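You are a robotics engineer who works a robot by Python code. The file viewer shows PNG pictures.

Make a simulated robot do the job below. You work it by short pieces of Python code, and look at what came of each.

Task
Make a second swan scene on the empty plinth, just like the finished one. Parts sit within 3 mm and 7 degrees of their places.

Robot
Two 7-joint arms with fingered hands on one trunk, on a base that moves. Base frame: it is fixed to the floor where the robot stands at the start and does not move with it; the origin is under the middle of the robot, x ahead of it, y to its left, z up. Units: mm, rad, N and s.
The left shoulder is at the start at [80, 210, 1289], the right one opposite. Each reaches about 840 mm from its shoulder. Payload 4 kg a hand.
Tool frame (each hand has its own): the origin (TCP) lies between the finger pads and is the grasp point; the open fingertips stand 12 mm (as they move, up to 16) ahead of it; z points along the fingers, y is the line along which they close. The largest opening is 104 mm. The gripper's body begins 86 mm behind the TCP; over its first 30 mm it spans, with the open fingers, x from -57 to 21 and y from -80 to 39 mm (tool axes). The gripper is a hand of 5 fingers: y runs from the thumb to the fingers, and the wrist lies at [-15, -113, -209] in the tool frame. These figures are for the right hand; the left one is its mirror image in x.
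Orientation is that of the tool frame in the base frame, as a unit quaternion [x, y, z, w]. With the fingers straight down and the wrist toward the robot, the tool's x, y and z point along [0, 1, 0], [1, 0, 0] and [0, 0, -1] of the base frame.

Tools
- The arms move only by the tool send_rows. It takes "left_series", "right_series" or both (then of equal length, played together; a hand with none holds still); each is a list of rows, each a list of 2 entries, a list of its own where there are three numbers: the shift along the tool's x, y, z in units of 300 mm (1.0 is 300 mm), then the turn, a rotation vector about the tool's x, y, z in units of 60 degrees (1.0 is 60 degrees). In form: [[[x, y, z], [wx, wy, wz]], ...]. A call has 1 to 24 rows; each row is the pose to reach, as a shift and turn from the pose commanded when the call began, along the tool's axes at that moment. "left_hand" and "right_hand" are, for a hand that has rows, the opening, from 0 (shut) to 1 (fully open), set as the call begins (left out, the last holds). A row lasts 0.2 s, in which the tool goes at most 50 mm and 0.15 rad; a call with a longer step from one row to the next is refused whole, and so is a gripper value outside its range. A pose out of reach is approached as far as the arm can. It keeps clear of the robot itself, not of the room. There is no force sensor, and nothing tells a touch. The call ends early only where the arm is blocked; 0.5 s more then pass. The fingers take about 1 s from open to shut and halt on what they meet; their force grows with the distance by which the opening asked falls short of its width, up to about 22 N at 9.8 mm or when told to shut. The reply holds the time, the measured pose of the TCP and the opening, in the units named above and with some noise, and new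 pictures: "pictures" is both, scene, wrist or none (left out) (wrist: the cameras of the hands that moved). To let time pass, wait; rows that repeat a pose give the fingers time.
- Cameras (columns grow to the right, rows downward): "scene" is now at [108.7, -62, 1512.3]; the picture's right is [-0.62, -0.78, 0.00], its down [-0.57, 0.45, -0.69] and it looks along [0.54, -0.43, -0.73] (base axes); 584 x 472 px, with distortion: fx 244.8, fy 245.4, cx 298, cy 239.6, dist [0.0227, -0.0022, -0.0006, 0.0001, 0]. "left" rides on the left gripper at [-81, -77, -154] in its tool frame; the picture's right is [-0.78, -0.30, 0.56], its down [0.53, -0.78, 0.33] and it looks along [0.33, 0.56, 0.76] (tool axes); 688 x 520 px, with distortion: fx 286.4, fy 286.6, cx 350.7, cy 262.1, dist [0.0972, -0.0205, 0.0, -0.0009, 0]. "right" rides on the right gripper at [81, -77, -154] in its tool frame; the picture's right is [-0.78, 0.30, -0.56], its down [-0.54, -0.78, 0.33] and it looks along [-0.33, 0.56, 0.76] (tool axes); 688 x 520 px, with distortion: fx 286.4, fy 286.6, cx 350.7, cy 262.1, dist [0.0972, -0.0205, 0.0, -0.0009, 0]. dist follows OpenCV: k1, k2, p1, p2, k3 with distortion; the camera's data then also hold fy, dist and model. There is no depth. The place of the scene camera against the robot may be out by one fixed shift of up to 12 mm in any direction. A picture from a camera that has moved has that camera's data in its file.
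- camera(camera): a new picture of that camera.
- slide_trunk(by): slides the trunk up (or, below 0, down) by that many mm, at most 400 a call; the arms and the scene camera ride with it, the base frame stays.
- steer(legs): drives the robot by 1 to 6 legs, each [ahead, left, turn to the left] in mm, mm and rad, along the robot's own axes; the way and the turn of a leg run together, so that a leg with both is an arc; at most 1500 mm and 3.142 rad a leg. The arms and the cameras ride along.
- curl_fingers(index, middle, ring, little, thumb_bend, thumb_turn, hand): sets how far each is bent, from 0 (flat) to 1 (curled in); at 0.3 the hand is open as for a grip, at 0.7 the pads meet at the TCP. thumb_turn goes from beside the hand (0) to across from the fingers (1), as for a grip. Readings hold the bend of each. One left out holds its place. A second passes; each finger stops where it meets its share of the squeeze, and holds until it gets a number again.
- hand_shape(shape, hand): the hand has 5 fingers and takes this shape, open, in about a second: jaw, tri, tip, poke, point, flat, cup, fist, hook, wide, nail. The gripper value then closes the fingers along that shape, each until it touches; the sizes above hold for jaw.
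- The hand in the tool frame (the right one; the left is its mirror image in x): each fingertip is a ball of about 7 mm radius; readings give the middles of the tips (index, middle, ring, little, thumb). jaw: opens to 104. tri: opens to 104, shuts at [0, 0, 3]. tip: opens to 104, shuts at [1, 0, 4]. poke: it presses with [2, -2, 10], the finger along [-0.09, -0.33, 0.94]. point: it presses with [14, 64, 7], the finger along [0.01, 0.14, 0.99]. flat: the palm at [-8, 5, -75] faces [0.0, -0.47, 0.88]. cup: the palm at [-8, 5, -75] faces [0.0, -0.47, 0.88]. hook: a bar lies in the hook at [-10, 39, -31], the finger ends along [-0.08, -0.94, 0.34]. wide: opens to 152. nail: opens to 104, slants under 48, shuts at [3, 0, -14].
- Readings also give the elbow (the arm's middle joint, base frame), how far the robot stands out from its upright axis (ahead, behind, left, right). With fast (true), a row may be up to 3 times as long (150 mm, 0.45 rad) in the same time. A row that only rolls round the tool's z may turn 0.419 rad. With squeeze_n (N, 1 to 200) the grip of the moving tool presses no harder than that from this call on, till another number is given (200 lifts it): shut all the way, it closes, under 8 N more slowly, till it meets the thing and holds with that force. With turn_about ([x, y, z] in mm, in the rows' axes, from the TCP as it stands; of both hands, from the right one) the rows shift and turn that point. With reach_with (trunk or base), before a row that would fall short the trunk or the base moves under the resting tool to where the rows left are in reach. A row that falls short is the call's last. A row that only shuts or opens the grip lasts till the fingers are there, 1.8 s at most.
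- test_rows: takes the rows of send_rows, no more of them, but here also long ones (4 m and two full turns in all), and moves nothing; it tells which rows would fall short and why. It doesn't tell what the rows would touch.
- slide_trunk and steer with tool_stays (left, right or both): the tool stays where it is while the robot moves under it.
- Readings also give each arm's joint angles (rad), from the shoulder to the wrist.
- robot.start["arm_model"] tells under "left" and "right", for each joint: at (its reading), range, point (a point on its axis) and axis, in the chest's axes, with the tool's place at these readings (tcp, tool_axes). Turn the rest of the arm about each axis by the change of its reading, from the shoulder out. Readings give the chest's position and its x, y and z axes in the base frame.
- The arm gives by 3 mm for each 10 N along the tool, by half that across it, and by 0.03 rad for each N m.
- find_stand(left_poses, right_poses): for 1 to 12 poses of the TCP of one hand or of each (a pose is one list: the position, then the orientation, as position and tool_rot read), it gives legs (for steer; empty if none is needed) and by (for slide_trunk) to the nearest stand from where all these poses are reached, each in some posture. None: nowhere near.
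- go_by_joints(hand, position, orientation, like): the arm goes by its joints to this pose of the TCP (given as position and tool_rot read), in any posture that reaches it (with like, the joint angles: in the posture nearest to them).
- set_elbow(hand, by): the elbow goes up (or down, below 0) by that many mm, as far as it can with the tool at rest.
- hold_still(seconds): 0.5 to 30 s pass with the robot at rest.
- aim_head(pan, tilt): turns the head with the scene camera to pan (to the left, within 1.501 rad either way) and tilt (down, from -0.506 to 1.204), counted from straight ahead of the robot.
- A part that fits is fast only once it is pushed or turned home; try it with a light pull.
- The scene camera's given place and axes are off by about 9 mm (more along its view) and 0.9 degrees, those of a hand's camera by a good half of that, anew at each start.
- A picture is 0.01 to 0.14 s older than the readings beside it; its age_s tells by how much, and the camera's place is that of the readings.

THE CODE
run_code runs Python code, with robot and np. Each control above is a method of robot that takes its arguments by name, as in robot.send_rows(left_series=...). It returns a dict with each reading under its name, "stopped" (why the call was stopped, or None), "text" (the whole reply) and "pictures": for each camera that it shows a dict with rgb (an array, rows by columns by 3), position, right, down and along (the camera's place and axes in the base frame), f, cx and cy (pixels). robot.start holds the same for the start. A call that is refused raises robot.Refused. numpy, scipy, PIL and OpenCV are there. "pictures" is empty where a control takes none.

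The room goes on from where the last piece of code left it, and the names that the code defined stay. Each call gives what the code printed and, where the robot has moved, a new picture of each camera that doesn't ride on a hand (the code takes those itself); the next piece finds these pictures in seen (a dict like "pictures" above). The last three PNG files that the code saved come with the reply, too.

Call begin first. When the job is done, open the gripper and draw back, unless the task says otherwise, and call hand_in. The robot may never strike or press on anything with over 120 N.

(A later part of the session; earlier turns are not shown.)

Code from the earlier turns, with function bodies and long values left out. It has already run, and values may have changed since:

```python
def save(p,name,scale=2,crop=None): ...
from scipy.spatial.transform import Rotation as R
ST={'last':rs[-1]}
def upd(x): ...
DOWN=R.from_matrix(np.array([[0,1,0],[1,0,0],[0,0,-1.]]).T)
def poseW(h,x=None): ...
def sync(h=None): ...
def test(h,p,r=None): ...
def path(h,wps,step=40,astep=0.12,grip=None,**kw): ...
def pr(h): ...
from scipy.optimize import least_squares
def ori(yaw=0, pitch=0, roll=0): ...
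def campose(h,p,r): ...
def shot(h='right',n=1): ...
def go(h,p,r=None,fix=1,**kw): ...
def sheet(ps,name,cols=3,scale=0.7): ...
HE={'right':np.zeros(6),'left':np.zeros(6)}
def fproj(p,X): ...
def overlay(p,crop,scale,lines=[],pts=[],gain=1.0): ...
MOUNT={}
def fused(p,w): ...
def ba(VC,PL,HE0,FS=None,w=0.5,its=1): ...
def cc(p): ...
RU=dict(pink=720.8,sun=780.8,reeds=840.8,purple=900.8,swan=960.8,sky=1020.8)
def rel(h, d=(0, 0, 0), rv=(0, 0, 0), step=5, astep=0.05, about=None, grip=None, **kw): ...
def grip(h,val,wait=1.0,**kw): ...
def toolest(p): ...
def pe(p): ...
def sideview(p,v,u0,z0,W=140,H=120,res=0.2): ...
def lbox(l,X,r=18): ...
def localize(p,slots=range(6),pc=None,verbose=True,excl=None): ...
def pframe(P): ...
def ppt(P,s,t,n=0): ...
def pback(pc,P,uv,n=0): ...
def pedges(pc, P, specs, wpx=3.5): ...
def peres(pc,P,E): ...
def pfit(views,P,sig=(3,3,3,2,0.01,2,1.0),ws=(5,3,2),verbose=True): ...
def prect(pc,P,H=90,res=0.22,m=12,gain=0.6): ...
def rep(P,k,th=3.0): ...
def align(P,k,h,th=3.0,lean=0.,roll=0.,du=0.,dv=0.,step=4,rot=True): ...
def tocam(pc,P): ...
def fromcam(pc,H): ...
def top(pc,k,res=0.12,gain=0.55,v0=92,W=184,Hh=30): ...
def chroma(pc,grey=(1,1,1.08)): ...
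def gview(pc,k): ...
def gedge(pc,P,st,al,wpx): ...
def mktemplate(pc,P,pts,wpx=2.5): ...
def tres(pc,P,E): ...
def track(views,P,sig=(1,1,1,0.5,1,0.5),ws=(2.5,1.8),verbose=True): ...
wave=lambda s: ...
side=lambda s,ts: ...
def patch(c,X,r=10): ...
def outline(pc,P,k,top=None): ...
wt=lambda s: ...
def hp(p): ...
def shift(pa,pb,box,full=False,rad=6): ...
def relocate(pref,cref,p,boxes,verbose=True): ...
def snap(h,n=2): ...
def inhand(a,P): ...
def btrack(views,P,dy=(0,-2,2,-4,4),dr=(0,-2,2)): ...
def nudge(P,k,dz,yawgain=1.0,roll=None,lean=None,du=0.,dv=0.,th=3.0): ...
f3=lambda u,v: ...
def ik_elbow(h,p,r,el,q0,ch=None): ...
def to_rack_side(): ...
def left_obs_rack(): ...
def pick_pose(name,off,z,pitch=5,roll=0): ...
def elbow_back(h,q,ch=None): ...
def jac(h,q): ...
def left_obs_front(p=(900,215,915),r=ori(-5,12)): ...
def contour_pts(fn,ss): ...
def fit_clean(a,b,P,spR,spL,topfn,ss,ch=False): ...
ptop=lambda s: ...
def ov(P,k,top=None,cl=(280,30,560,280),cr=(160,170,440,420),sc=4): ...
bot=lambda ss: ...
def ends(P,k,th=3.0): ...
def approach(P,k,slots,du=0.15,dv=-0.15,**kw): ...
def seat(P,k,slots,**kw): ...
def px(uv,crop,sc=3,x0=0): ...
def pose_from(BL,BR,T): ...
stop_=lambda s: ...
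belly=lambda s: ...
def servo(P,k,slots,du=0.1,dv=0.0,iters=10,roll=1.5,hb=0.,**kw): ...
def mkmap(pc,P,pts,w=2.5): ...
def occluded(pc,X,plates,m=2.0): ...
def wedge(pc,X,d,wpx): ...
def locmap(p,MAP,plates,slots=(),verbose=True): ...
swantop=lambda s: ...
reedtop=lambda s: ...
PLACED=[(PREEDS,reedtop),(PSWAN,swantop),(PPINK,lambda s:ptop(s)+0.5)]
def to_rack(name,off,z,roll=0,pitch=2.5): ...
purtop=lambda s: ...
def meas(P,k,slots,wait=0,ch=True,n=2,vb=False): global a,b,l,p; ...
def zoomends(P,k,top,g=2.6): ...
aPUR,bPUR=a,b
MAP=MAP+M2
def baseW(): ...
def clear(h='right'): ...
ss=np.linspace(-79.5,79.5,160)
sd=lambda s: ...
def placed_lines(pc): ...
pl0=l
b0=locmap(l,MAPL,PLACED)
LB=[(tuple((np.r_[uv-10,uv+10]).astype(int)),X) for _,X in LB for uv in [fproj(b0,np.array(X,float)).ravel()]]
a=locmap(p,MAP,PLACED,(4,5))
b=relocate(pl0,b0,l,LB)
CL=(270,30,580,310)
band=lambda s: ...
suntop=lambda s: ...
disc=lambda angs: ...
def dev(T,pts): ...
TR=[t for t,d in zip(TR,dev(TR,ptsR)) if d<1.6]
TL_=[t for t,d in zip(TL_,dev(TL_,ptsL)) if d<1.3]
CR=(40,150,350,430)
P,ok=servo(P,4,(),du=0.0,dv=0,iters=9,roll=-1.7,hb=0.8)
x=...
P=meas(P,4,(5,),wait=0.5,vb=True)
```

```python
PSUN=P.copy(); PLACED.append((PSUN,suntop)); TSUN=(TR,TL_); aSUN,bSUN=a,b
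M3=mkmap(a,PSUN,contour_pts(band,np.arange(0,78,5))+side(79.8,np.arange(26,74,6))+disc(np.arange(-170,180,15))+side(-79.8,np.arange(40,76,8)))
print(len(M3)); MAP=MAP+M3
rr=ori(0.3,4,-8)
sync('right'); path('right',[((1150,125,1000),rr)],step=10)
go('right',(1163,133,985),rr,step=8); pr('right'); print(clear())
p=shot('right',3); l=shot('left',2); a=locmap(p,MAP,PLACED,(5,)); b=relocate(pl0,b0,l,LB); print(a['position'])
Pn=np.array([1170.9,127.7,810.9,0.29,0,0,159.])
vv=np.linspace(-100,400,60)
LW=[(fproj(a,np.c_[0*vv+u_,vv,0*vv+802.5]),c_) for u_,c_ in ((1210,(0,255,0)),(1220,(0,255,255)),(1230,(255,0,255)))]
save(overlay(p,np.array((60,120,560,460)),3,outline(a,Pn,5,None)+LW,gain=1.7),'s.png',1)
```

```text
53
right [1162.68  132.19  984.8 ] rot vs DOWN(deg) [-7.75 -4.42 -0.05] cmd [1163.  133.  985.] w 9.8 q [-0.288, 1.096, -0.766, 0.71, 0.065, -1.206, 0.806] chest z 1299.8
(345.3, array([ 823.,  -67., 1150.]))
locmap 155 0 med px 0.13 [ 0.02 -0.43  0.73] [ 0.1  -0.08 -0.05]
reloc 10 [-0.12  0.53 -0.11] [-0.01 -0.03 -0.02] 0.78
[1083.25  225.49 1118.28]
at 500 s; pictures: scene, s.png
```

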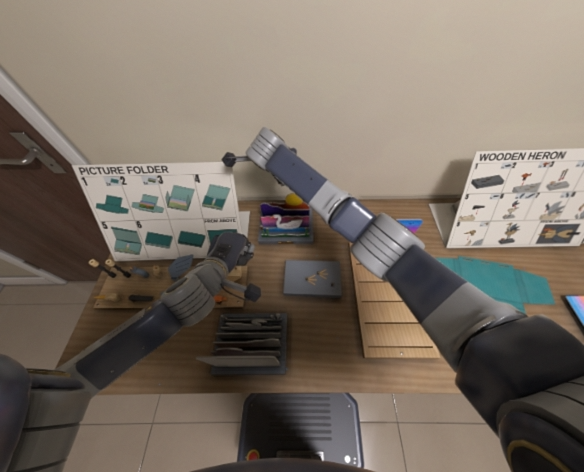

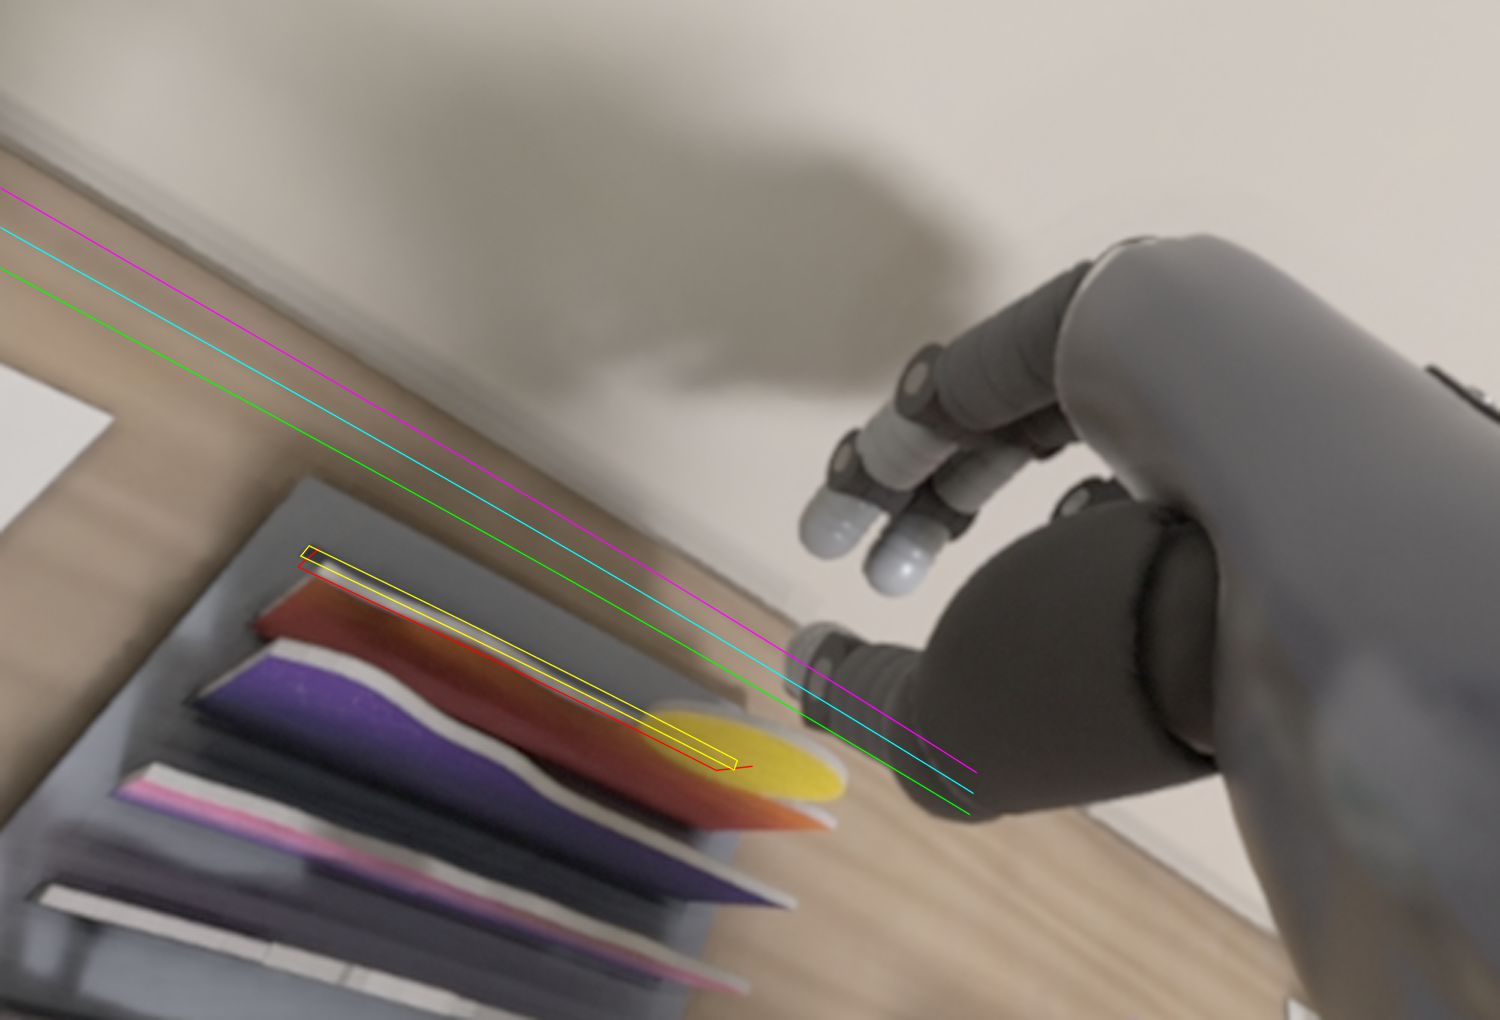

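```python
aS5=a
pp,rr=pick_pose('sky',3,962,2.0,-14); print(pp,test('right',pp,rr)[:200])
sync('right'); path('right',[((1150,125,1025),None),((1080,20,1050),rr),((1030,-100,1045),rr)],step=25); print(clear())
path('right',[((pp[0],pp[1],1030),rr)],step=20); print(clear())
go('right',(pp[0],pp[1],1005),rr,step=12); print(clear()); pr('right')
p=shot('right',3); a=cc(p)
Ps=np.array([RU['sky']-1.0,-180,805.3,0.3,0,0,159.6])
save(overlay(p,np.array((40,130,520,480)),3,[(fproj(a,ppt(Ps,ss,0*ss+167)),(255,255,0)),(fproj(a,ppt(Ps,ss,0*ss+15)),(255,255,0)),(fproj(a,ppt(Ps,0*ss+79.8,ss+90)),(255,255,0)),(fproj(a,ppt(Ps,0*ss-79.8,ss+90)),(255,255,0))],gain=1.5),'s.png',1)
```

```text
[1021.49 -177.    962.  ] every row is in reach
right fingertips at the last pose, as now bent (base frame): [[903.0, -532.0, 955.0], [898.0, -549.0, 959.0], [876.0, -542.0, 1020.0], [871.0, -550.0, 1029.0], [876.0, -531.0, 95
(261.4, array([ 730., -223., 1064.]))
(225.9, array([ 686., -244., 1049.]))
(207.5, array([ 668., -235., 1038.]))
right [1020.08 -178.5  1005.6 ] rot vs DOWN(deg) [-14.17  -1.99  -0.23] cmd [1021.49 -177.   1005.  ] w 9.8 q [0.714, 0.548, -0.881, 1.803, 0.075, -1.517, 0.168] chest z 1299.8
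at 507 s; pictures: scene, s.png
```

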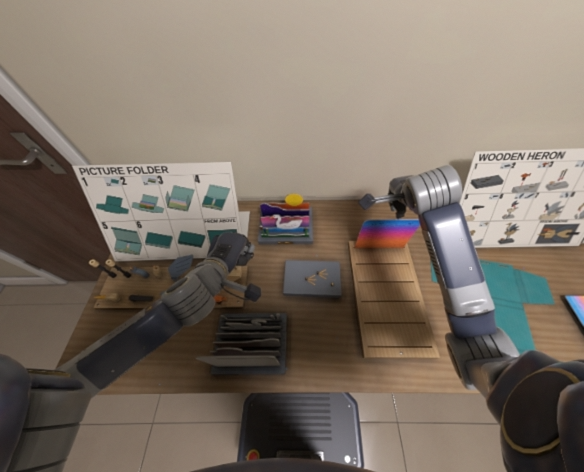

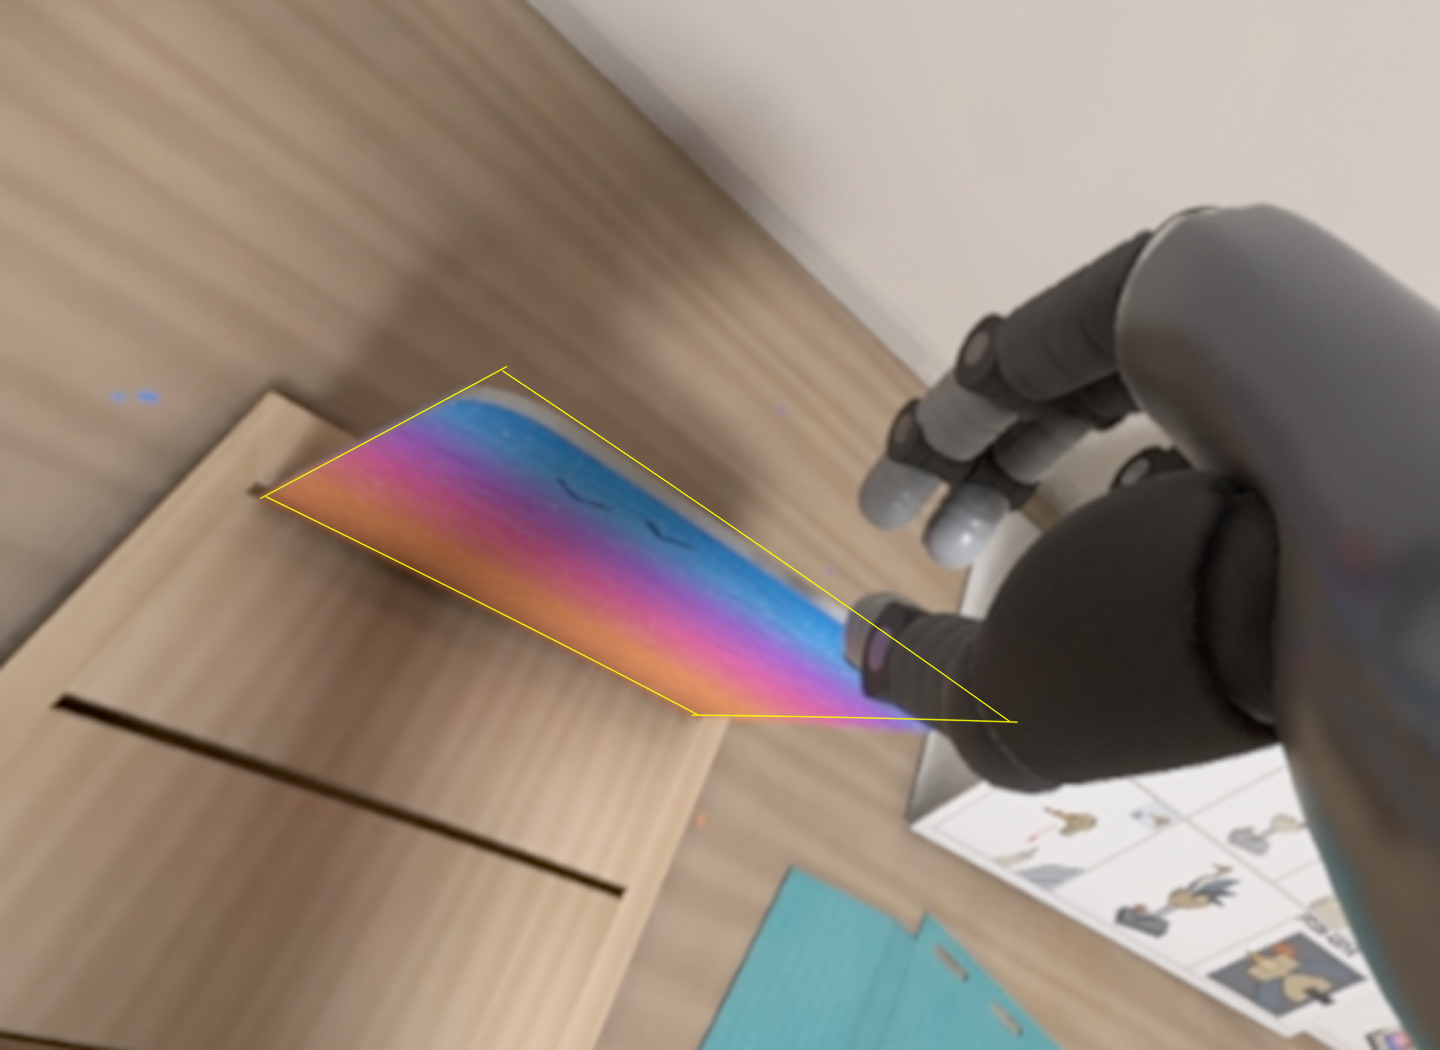

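```python
l=shot('left',2); b=relocate(pl0,b0,l,LB)
print(fproj(b,ppt(Ps,np.array([79.8,79.8,-79.8,-79.8]),np.array([15,167,15,167.]))).round())
A=chroma(a)
pts_=[(h_,t_) for h_ in (79.8,-79.8) for t_ in np.arange(22,146,8.) if h_>0 or t_<135]
Q=Ps.copy()
for w in (5,3,2):
    E=[(st,al,gedge(A,Q,st,al,w)) for st,al in [(st,(0,1)) for st in pts_]+[((s,15.),(1,0)) for s in np.arange(-70,75,10.)]]; E=[e for e in E if e[2] is not None]
    s=least_squares(lambda x:np.r_[tres(A,np.r_[x[0],x[1],Ps[2],x[2],x[3],0,159.6],E)/0.2,(x[:3]-[Ps[0],Ps[1],Ps[3]])/[1,1,0.5]],Q[[0,1,3,4]],loss='soft_l1'); Q[[0,1,3,4]]=s.x
print(Q,len(E))
print(pback(a,Q,np.array([(520,417),(600,462),(700,527),(800,597)])/3+[40,130]-0.33), ppt(Q,3,155,1.5))
save(overlay(l,np.array((488,0,688,200)),4,[(fproj(b,ppt(Q,ss,0*ss+167)),(255,255,0)),(fproj(b,ppt(Q,0*ss+79.8,ss+90)),(255,255,0))],gain=1.5),'s.png',1)
```

```text
reloc 11 [-0.06 -0.24  0.16] [ 0.    0.02 -0.01] 0.67
[[ 701.   92.]
 [ 683. -131.]
 [ 875.  -50.]
 [ 579.   17.]]
[1019.13 -178.71  805.3     0.3    -1.42    0.    159.6 ] 46
[[ 70.75 165.32]
 [ 54.96 168.18]
 [ 30.43 168.72]
 [ -0.15 167.47]] [1016.77 -175.73  960.29]
at 508 s; pictures: scene, s.png
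```

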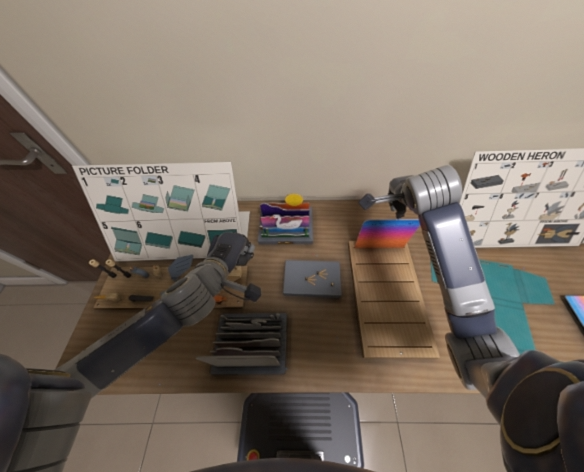

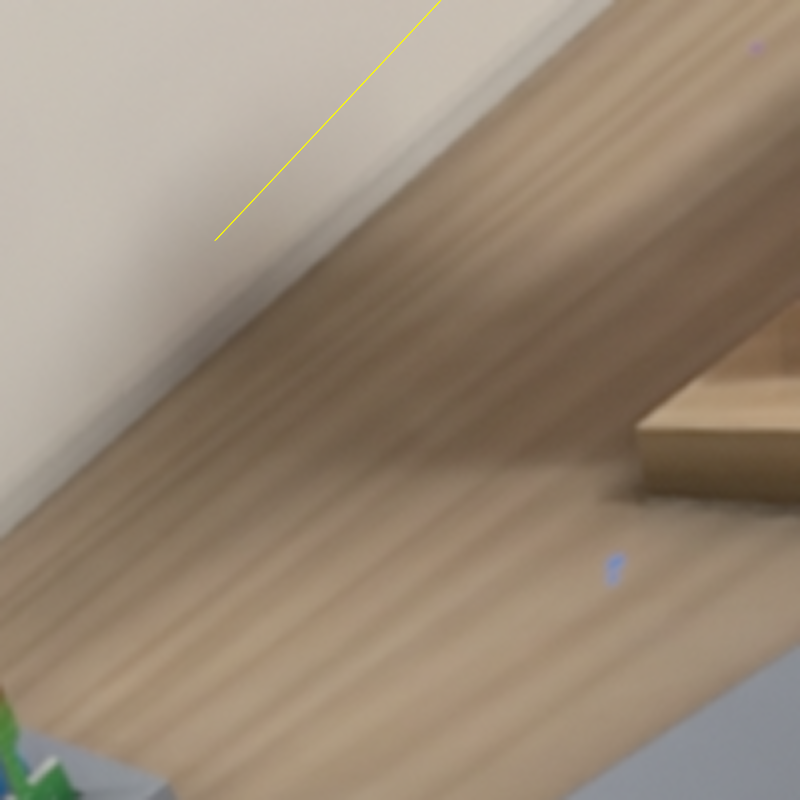

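```python
grip('right',0.145,0.6)
rr=ori(0.3,3,-14)
go('right',(1017.5,-176,985),rr,step=10)
go('right',(1017.5,-176,962),rr,step=6); print(clear()); pr('right')
p=shot('right',2); a=cc(p)
save(overlay(p,np.array((40,130,520,480)),3,[(fproj(a,ppt(Q,ss,0*ss+168)),(255,255,0)),(fproj(a,ppt(Q,ss,0*ss+15)),(255,255,0)),(fproj(a,ppt(Q,0*ss+79.8,ss+90)),(255,255,0)),(fproj(a,ppt(Q,0*ss-79.8,ss+90)),(255,255,0))],gain=1.5),'s.png',1)
```

```text
width 13.5 [[9.3, 13.6, 3.5], [-9.7, 14.6, 3.5], [-24.7, -7.6, -55.6], [-35.6, -8.3, -62.0], [0.2, -16.9, 2.8]]
(174.7, array([ 637., -215., 1021.]))
right [1016.83 -175.37  962.9 ] rot vs DOWN(deg) [-14.38  -3.1   -0.49] cmd [1017.5 -176.   962. ] w 13.5 q [0.759, 0.414, -0.92, 1.77, -0.019, -1.367, 0.148] chest z 1299.8
at 513 s; pictures: scene, s.png
```

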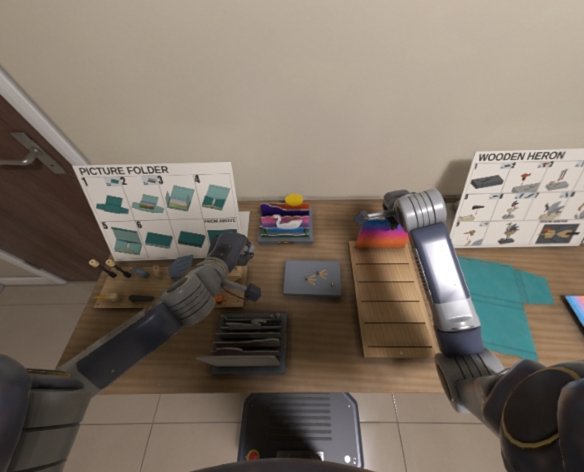

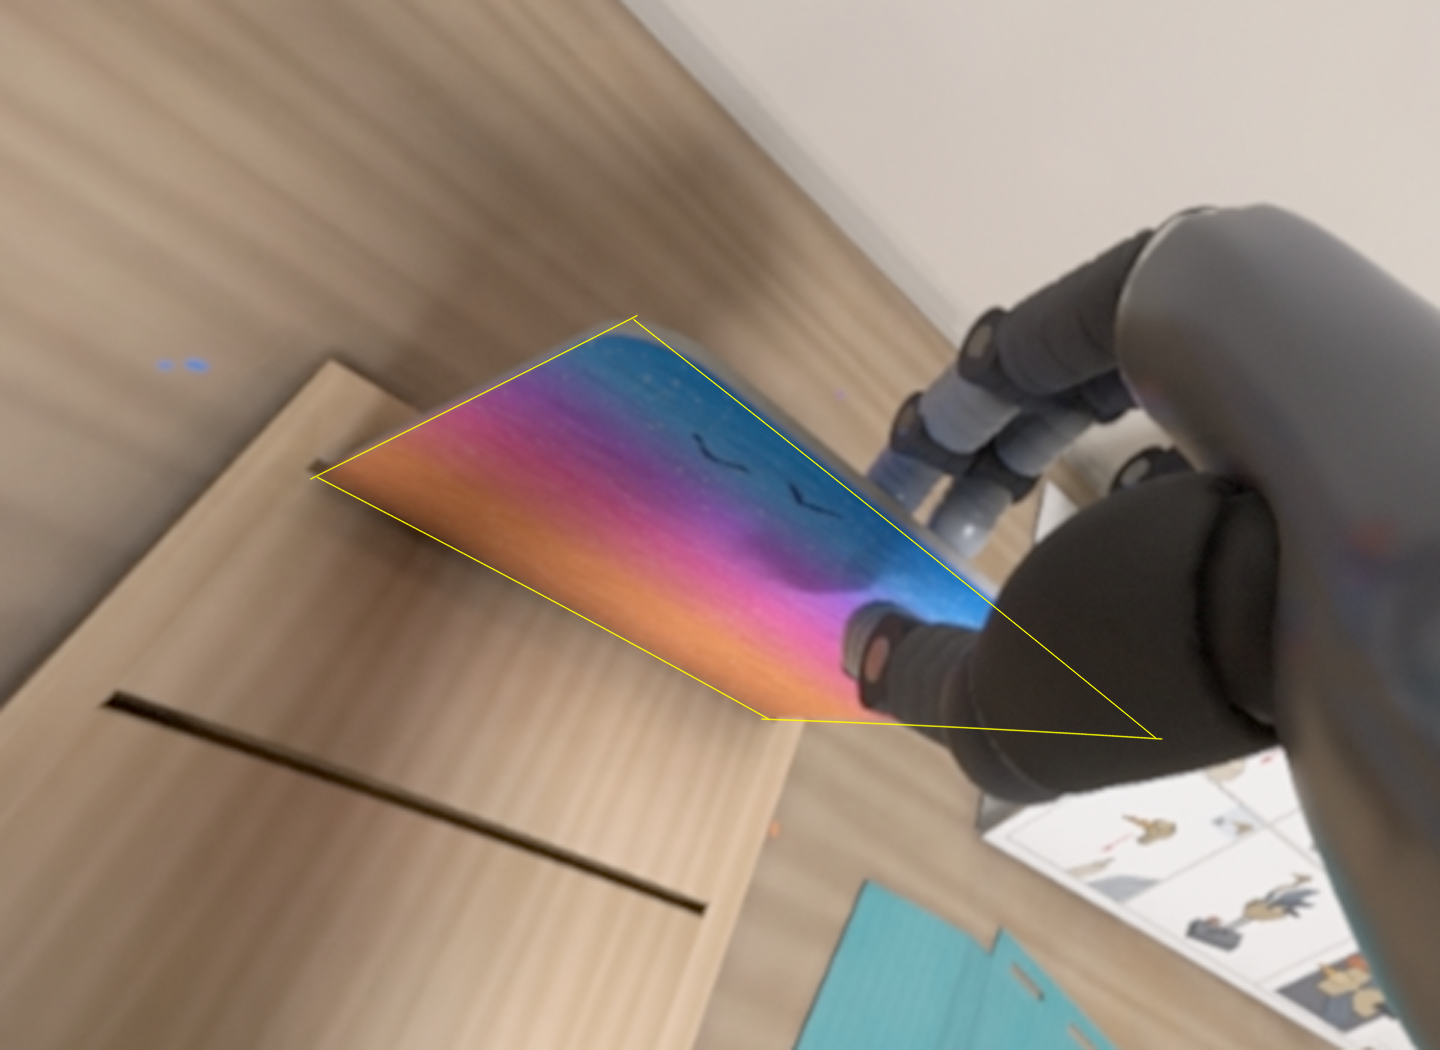

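```python
x=grip('right',0.0,1.5,squeeze_n=7); pr('right')
pg=snap('right',2)
x=rel('right',(0,0,1),(0,1.0,0),about=(1020.6,-178,810),step=3); print(x['stopped'])
if not x['stopped']: x=rel('right',(0,0,24),step=4); print(x['stopped'])
if not x['stopped']: x=rel('right',(0,0,30),step=8); print(x['stopped'])
print(clear()); pr('right'); print(ST['last']['right_fingertips'])
p=snap('right',2)
sheet([overlay(pg,np.array((60,170,460,450)),2.2,[],gain=1.5),overlay(p,np.array((60,170,460,450)),2.2,[],gain=1.5)],'s.png',2,1)
```

```text
width 0.0 [[9.3, 5.1, 5.4], [-9.1, 6.3, 2.7], [-25.5, -4.9, -65.0], [-36.9, -4.7, -70.3], [-0.6, -8.8, 3.3]]
right [1016.6  -175.35  963.1 ] rot vs DOWN(deg) [-14.34  -2.85  -0.49] cmd [1017.5 -176.   962. ] w 0.0 q [0.759, 0.414, -0.92, 1.77, -0.019, -1.368, 0.15] chest z 1299.8
None
None
None
(215.0, array([ 676., -238., 1042.]))
right [1019.02 -176.88 1016.9 ] rot vs DOWN(deg) [-14.27  -1.93  -0.07] cmd [1019.02 -176.88 1016.9 ] w 0.0 q [0.698, 0.576, -0.871, 1.819, 0.089, -1.553, 0.176] chest z 1299.8
[[9.1, 3.6, 3.8], [-8.6, 8.0, 4.6], [-25.6, -4.9, -65.7], [-36.9, -4.7, -70.3], [-0.5, -7.6, 3.6]]
at 519 s; pictures: scene, s.png
```

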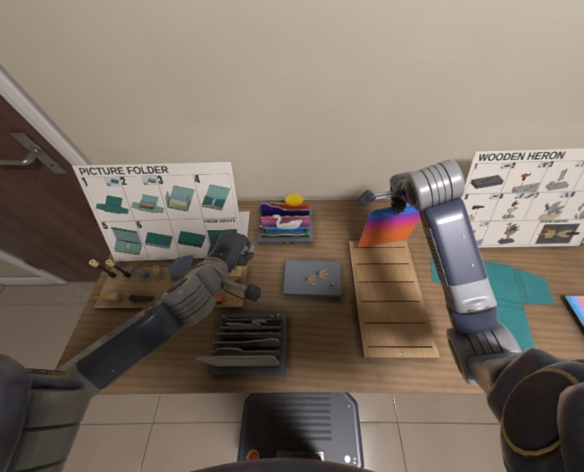

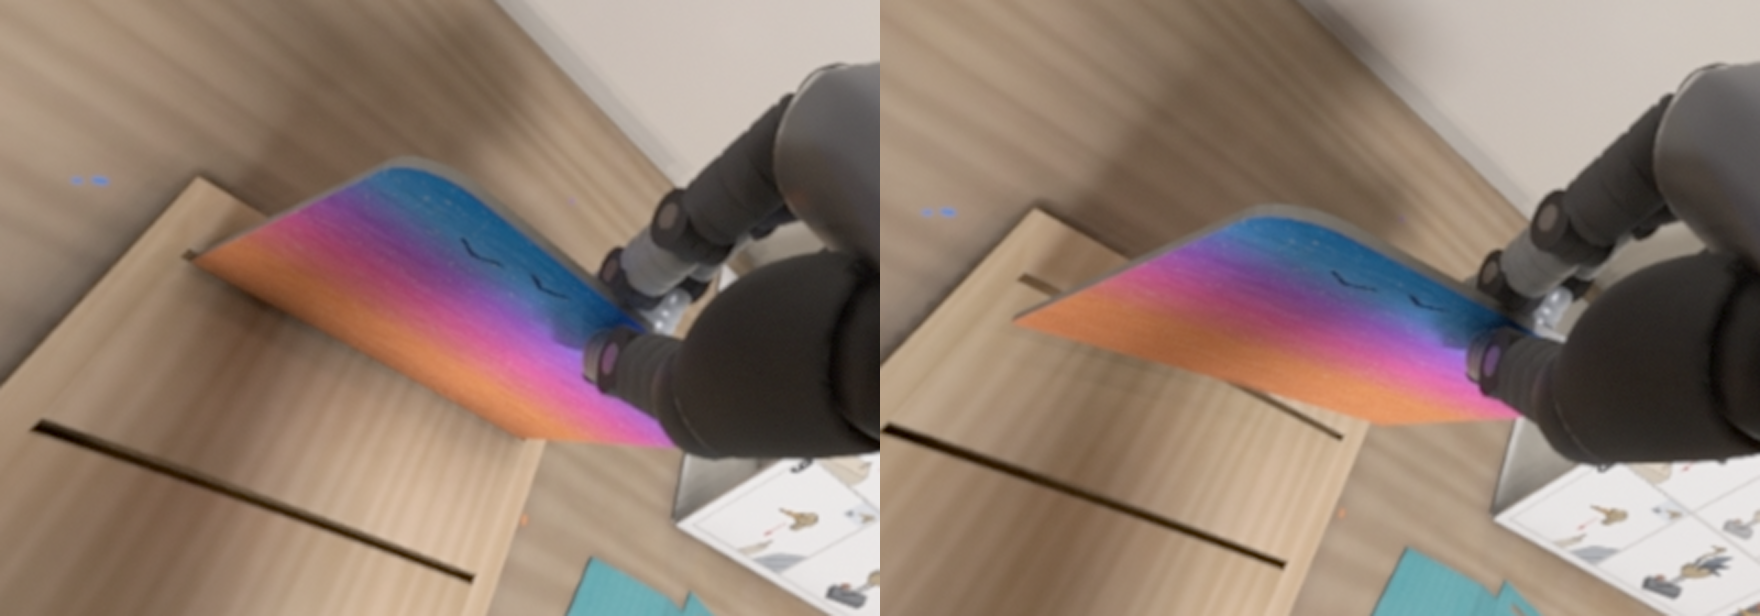

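```python
ims=[]
for i in range(10):
    x=upd(robot.hold_still(seconds=0.5)); t=np.array(x['right_fingertips']); print(x['t'],t[0],t[1],t[4],'yaw %.1f'%np.degrees(np.arctan2(t[1,1]-t[0,1],t[0,0]-t[1,0])),x['right_bend'])
    if i%3==0: ims.append(overlay(snap('right',1),np.array((60,170,460,450)),2,[],gain=1.5))
sheet(ims,'s.png',2,1)
```

```text
519.2 [8.5 4.  5.2] [-8.6  8.   4.6] [-0.4 -8.2  3.7] yaw 13.2 [0.67, 0.69, 1.0, 1.0, 0.7, 1.0]
519.7 [8.5 4.  5.2] [-8.6  8.   4.6] [-0.1 -7.5  4. ] yaw 13.2 [0.67, 0.69, 1.0, 1.0, 0.7, 1.0]
520.2 [8.5 4.  5.2] [-8.6  8.   4.6] [-0.1 -7.5  4. ] yaw 13.2 [0.67, 0.69, 1.0, 1.0, 0.7, 1.0]
520.7 [8.5 4.  5.2] [-8.6  8.   4.6] [-0.1 -7.5  4. ] yaw 13.2 [0.67, 0.69, 1.0, 1.0, 0.7, 1.0]
521.2 [8.5 4.  5.2] [-8.6  8.   4.6] [-0.1 -7.5  4. ] yaw 13.2 [0.67, 0.69, 1.0, 1.0, 0.7, 1.0]
521.7 [8.5 4.  5.2] [-8.6  8.   4.6] [-0.1 -7.5  4. ] yaw 13.2 [0.67, 0.69, 1.0, 1.0, 0.7, 1.0]
522.2 [8.5 4.  5.2] [-8.6  8.   4.6] [-0.1 -7.5  4. ] yaw 13.2 [0.67, 0.69, 1.0, 1.0, 0.7, 1.0]
522.7 [8.5 4.  5.2] [-8.6  8.   4.6] [-0.1 -7.5  4. ] yaw 13.2 [0.67, 0.69, 1.0, 1.0, 0.7, 1.0]
523.2 [8.5 4.  5.2] [-8.6  8.   4.6] [-0.1 -7.5  4. ] yaw 13.2 [0.67, 0.69, 1.0, 1.0, 0.7, 1.0]
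523.8 [8.5 4.  5.2] [-8.6  8.   4.6] [-0.1 -7.5  4. ] yaw 13.2 [0.67, 0.69, 1.0, 1.0, 0.7, 1.0]
at 524 s; pictures: scene, s.png
```

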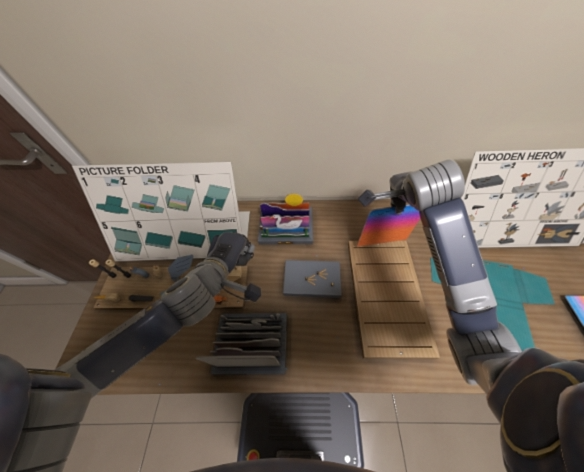

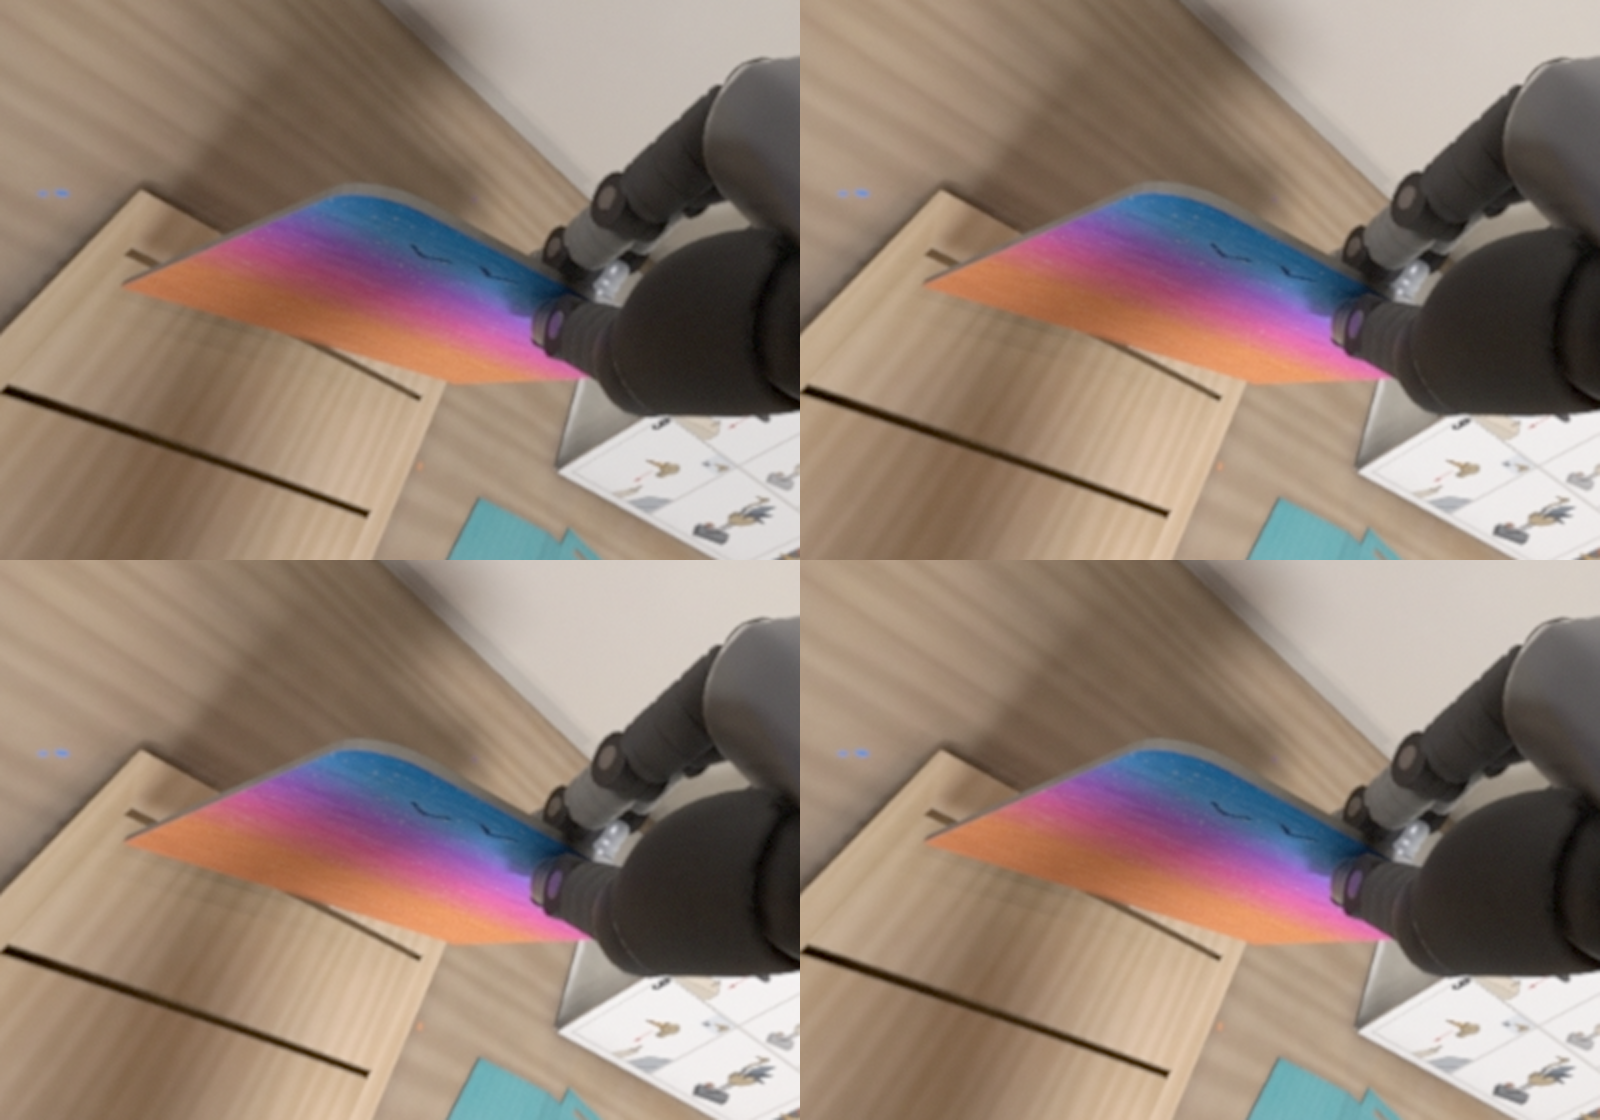

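```python
x=rel('right',(0,0,-30),step=6); print(x['stopped'])
def fy(x):
    t=np.array(x['right_fingertips']); y=np.degrees(np.arctan2(t[1,1]-t[0,1],t[0,0]-t[1,0])); print(x['t'],t[0],t[1],t[4],'yaw %.1f'%y); return y
fy(x)
x=upd(robot.send_rows(right_series=[[[0,0,0],[0,0,0]]],right_hand=0.0,squeeze_n=9)); fy(x)
for i in range(8): x=upd(robot.hold_still(seconds=0.5)); fy(x)
p=snap('right',2); save(overlay(p,np.array((60,170,460,450)),2.5,[],gain=1.5),'s.png',1)
```

```text
None
525.1 [8.5 4.  5.2] [-8.6  8.   4.6] [-0.1 -7.5  4. ] yaw 13.2
525.7 [7.9 3.9 5.5] [-8.6  8.   4.6] [-0.3 -6.2  3.1] yaw 14.0
526.2 [7.9 3.9 5.5] [-9.   6.8  3.9] [-0.3 -6.2  3.1] yaw 9.7
526.7 [7.9 3.9 5.5] [-9.   6.8  3.9] [-0.3 -6.2  3.1] yaw 9.7
527.2 [7.9 3.9 5.5] [-9.   6.8  3.9] [-0.3 -6.2  3.1] yaw 9.7
527.7 [9.5 4.3 5. ] [-8.7  8.1  3.6] [-0.3 -6.2  3.1] yaw 11.8
528.2 [9.5 4.3 5. ] [-8.7  8.1  3.6] [-0.3 -6.2  3.1] yaw 11.8
528.7 [9.5 4.3 5. ] [-8.7  8.1  3.6] [-0.3 -6.2  3.1] yaw 11.8
529.2 [9.5 4.3 5. ] [-8.7  8.1  3.6] [-0.3 -6.2  3.1] yaw 11.8
529.7 [9.5 4.3 5. ] [-8.7  8.1  3.6] [-0.3 -6.2  3.1] yaw 11.8
at 530 s; pictures: scene, s.png
```

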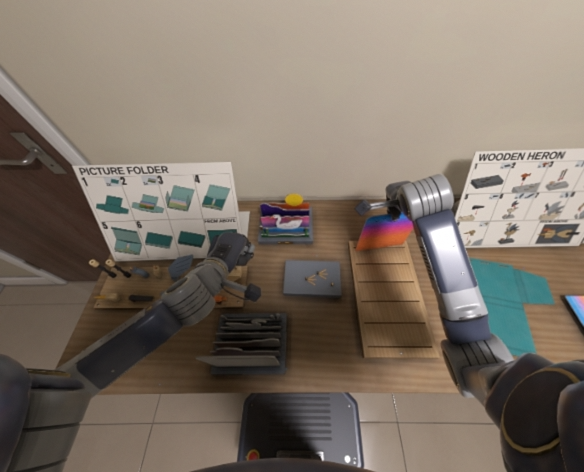

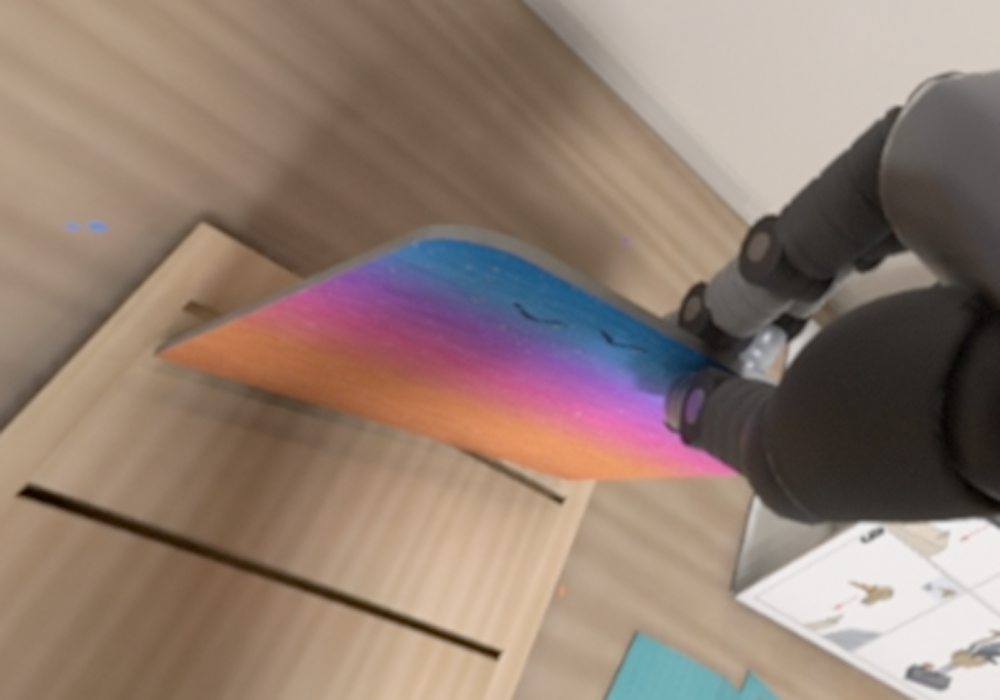

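```python
x=upd(robot.send_rows(right_series=[[[0,0,0],[0,0,0]]],right_hand=0.0,squeeze_n=7)); fy(x)
x=upd(robot.hold_still(seconds=1)); fy(x)
C0=np.array([1133,256,1066.])
ims=[]
for pc in (aPUR,aSUN,bSUN,bPUR):
    uv=fproj(pc,C0).ravel(); print(uv,pc['position'])
    if 0<uv[0]<688 and 0<uv[1]<520: ims.append(overlay(pc,np.array((0,0,688,520)),1.2,[],[(uv,(255,0,0))],gain=1.3))
sheet(ims,'s.png',2,1)
r2=ori(0.3,2,-14)*R.from_euler('z',13,degrees=True); print((r2*DOWN.inv()).as_euler('ZYX',degrees=True),campose('right',np.array([1172,131,967.]),r2)['position'],MOUNT['right'][0],HE['right'])
```

```text
530.4 [9.5 4.3 5. ] [-8.7  8.1  3.6] [-0.1 -8.3  3.3] yaw 11.8
531.4 [9.5 4.3 5. ] [-7.4  7.6  4.3] [-0.1 -8.3  3.3] yaw 11.0
[336.12 -24.2 ] [1051.01  248.26 1092.24]
[ 183.22 -288.07] [1073.82  224.56 1081.88]
[206.03 148.33] [ 785.52  163.8  1052.69]
[148.62  85.21] [ 781.34  140.22 1048.32]
[-12.36  -5.07 -13.22] [1110.14  261.32 1091.08] [  80.95  -77.29 -153.89] [ 5.42 -1.21 10.09 -0.01 -0.01  0.  ]
at 531 s; pictures: scene, s.png
```

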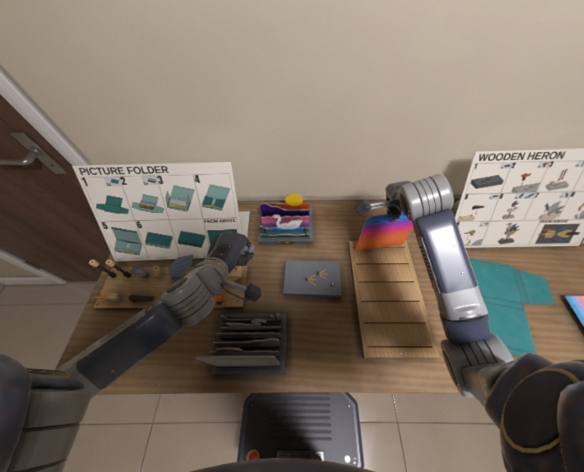

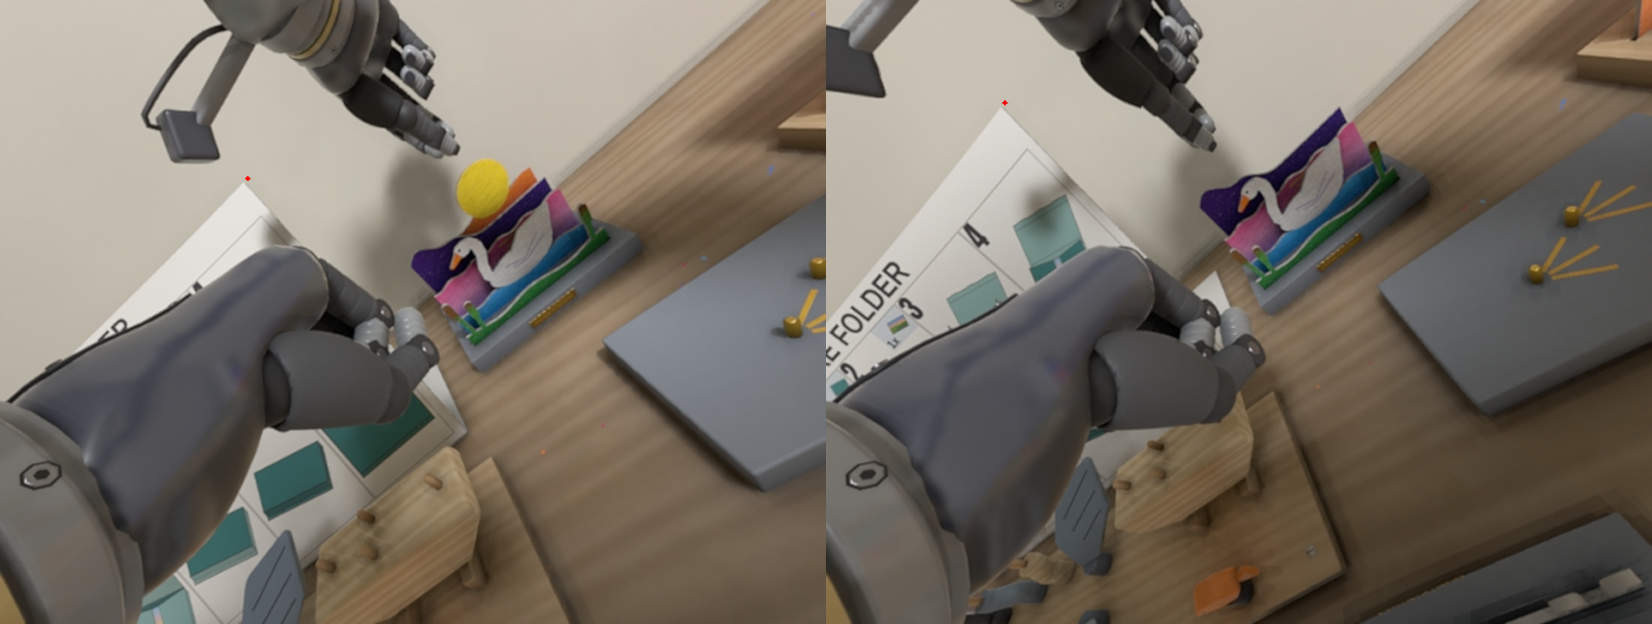

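```python
def skytop(s,r=20.,H=168.):
    s=np.abs(np.asarray(s,float)); return np.where(s<80-r,H,H-r+np.sqrt(np.maximum(0,r*r-(np.minimum(s,79.9)-(80-r))**2)))
p=snap('right',3); a=cc(p); tcp=poseW('right')[0]; print(tcp)
cl=[px(q_,(60,170),2.5) for q_ in [(158,354),(575,478)]]
def gripres(P,s0=3.3,t0=157.8): return ppt(P,s0,t0,1.5)-poseW('right')[0]
s=least_squares(lambda x:np.r_[(fproj(a,ppt(np.r_[x,159.6],np.array([79.8,-79.8]),np.zeros(2)))-cl).ravel()/1.0,gripres(np.r_[x,159.6])/1.0],[1019,-180,829,13,0,0]); P=np.r_[s.x,159.6]; print(P,s.fun.round(1))
SK=bot(np.arange(-72,76,8))+side(79.8,np.arange(8,146,10))+side(-79.8,np.arange(8,80,10))+[((s_,168.),(1,0)) for s_ in np.arange(16,58,6)]
def mono(a,P,pts=SK,ws=(4,2.5,2),gw=1.0):
    A=chroma(a); P=P.copy()
    for w in ws:
        E=[(st,al,gedge(A,P,st,al,w)) for st,al in pts]; E=[e for e in E if e[2] is not None]
        s=least_squares(lambda x:np.r_[tres(A,np.r_[x,159.6],E)/0.2,gripres(np.r_[x,159.6])/gw],P[:6],loss='soft_l1'); P[:6]=s.x
    print('mono',P,len(E),np.abs(s.fun[:-3]*0.2).mean().round(2),gripres(P)); return P
P=mono(a,P)
def ovr(P,crop=(60,170,460,450),sc=3):
    L=[(fproj(a,ppt(P,np.r_[79.8,ss[::-1],-79.8,79.8],np.r_[0,skytop(ss[::-1]),0,0])),(255,255,0))]
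    save(overlay(p,np.array(crop),sc,L,gain=1.5),'s.png',1)
ovr(P)
```

```text
[1020.77 -174.48  986.8 ]
[1016.08 -177.59  829.23    9.84    1.33    0.32  159.6 ] [ 0.3  0.2 -0.5 -0.1 -0.   0.2  0.2]
mono [1014.12 -174.68  830.18    9.69    1.55    1.58  159.6 ] 48 0.07 [-0.79 -0.26  1.11]
at 531 s; pictures: s.png
```

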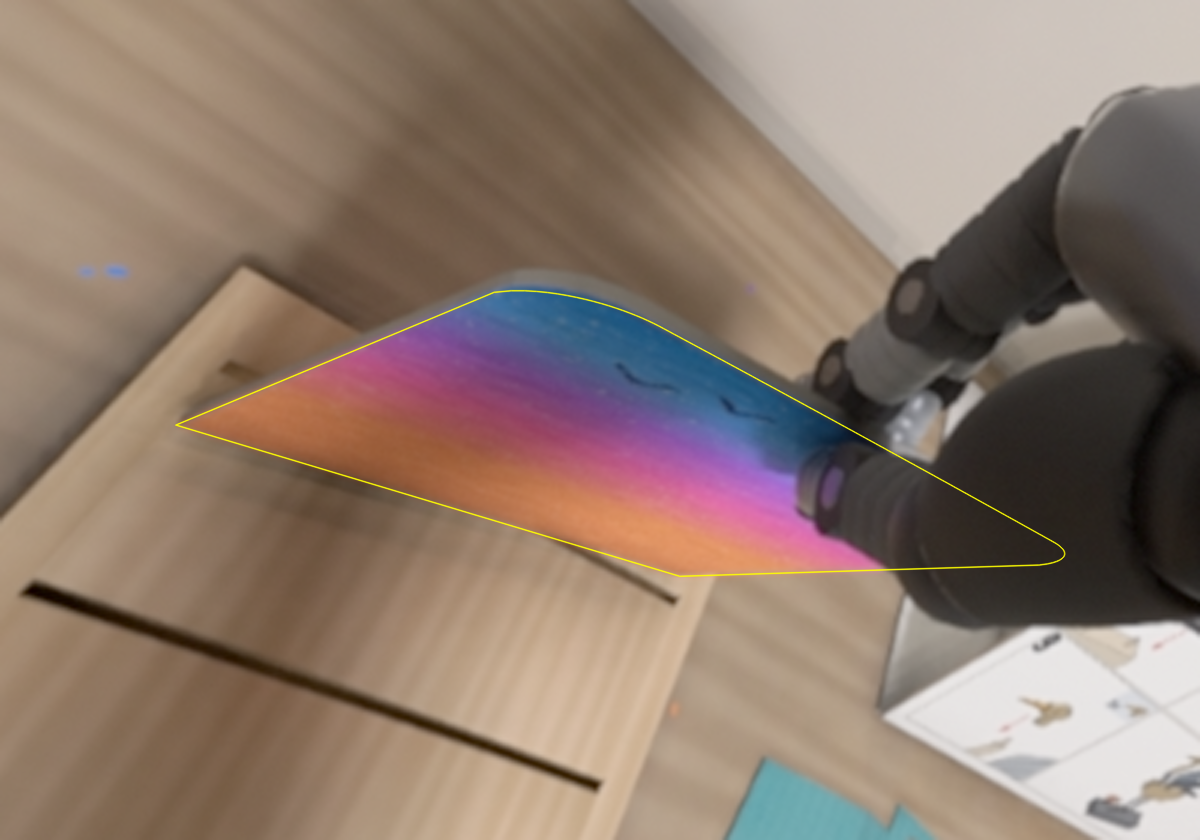

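```python
def moveplate(P,T,step=4):
    # T: wanted u,v,z,yaw,lean,roll of the plate
    M0=pframe(P)[1]; M1=pframe(np.r_[T,P[6]])[1]; rv=np.degrees(R.from_matrix(M1@M0.T).as_rotvec())
    x=rel('right',np.array(T[:3])-P[:3],rv,step=step,astep=0.03,about=P[:3]); print('moved',np.array(T[:3])-P[:3],rv,x['stopped']); return np.r_[T,P[6]]
P=moveplate(P,[990,-180,828,0.3,0,0]); fy(ST['last'])
p=snap('right',2); a=cc(p); P=mono(a,P)
P=moveplate(P,[990,-180,820.6,0.3,0,0],step=2); fy(ST['last'])
p=snap('right',2); a=cc(p); P=mono(a,P); pr('right'); ovr(P)
```

```text
moved [-24.12  -5.32  -2.18] [-1.44 -1.68 -9.41] None
533.0 [9.5 4.3 5. ] [-7.4  7.6  4.3] [-0.1 -8.3  3.3] yaw 11.0
mono [ 989.26 -180.21  828.47    0.38    0.13    0.24  159.6 ] 48 0.06 [-1.73 -0.17  0.28]
moved [ 0.74  0.21 -7.87] [-0.23 -0.13 -0.08] None
534.2 [8.5 3.5 3.7] [-7.8  6.3  3. ] [-0.1 -8.3  3.3] yaw 9.7
mono [ 989.8  -180.12  822.3     0.29   -0.06    0.07  159.6 ] 48 0.07 [-1.81 -0.19  1.01]
right [ 992.93 -176.81  979.1 ] rot vs DOWN(deg) [-15.74  -2.61  -9.55] cmd [ 992.93 -176.81  979.1 ] w 0.0 q [0.737, 0.387, -0.953, 1.859, -0.175, -1.503, 0.311] chest z 1301.2
at 534 s; pictures: scene, s.png
```

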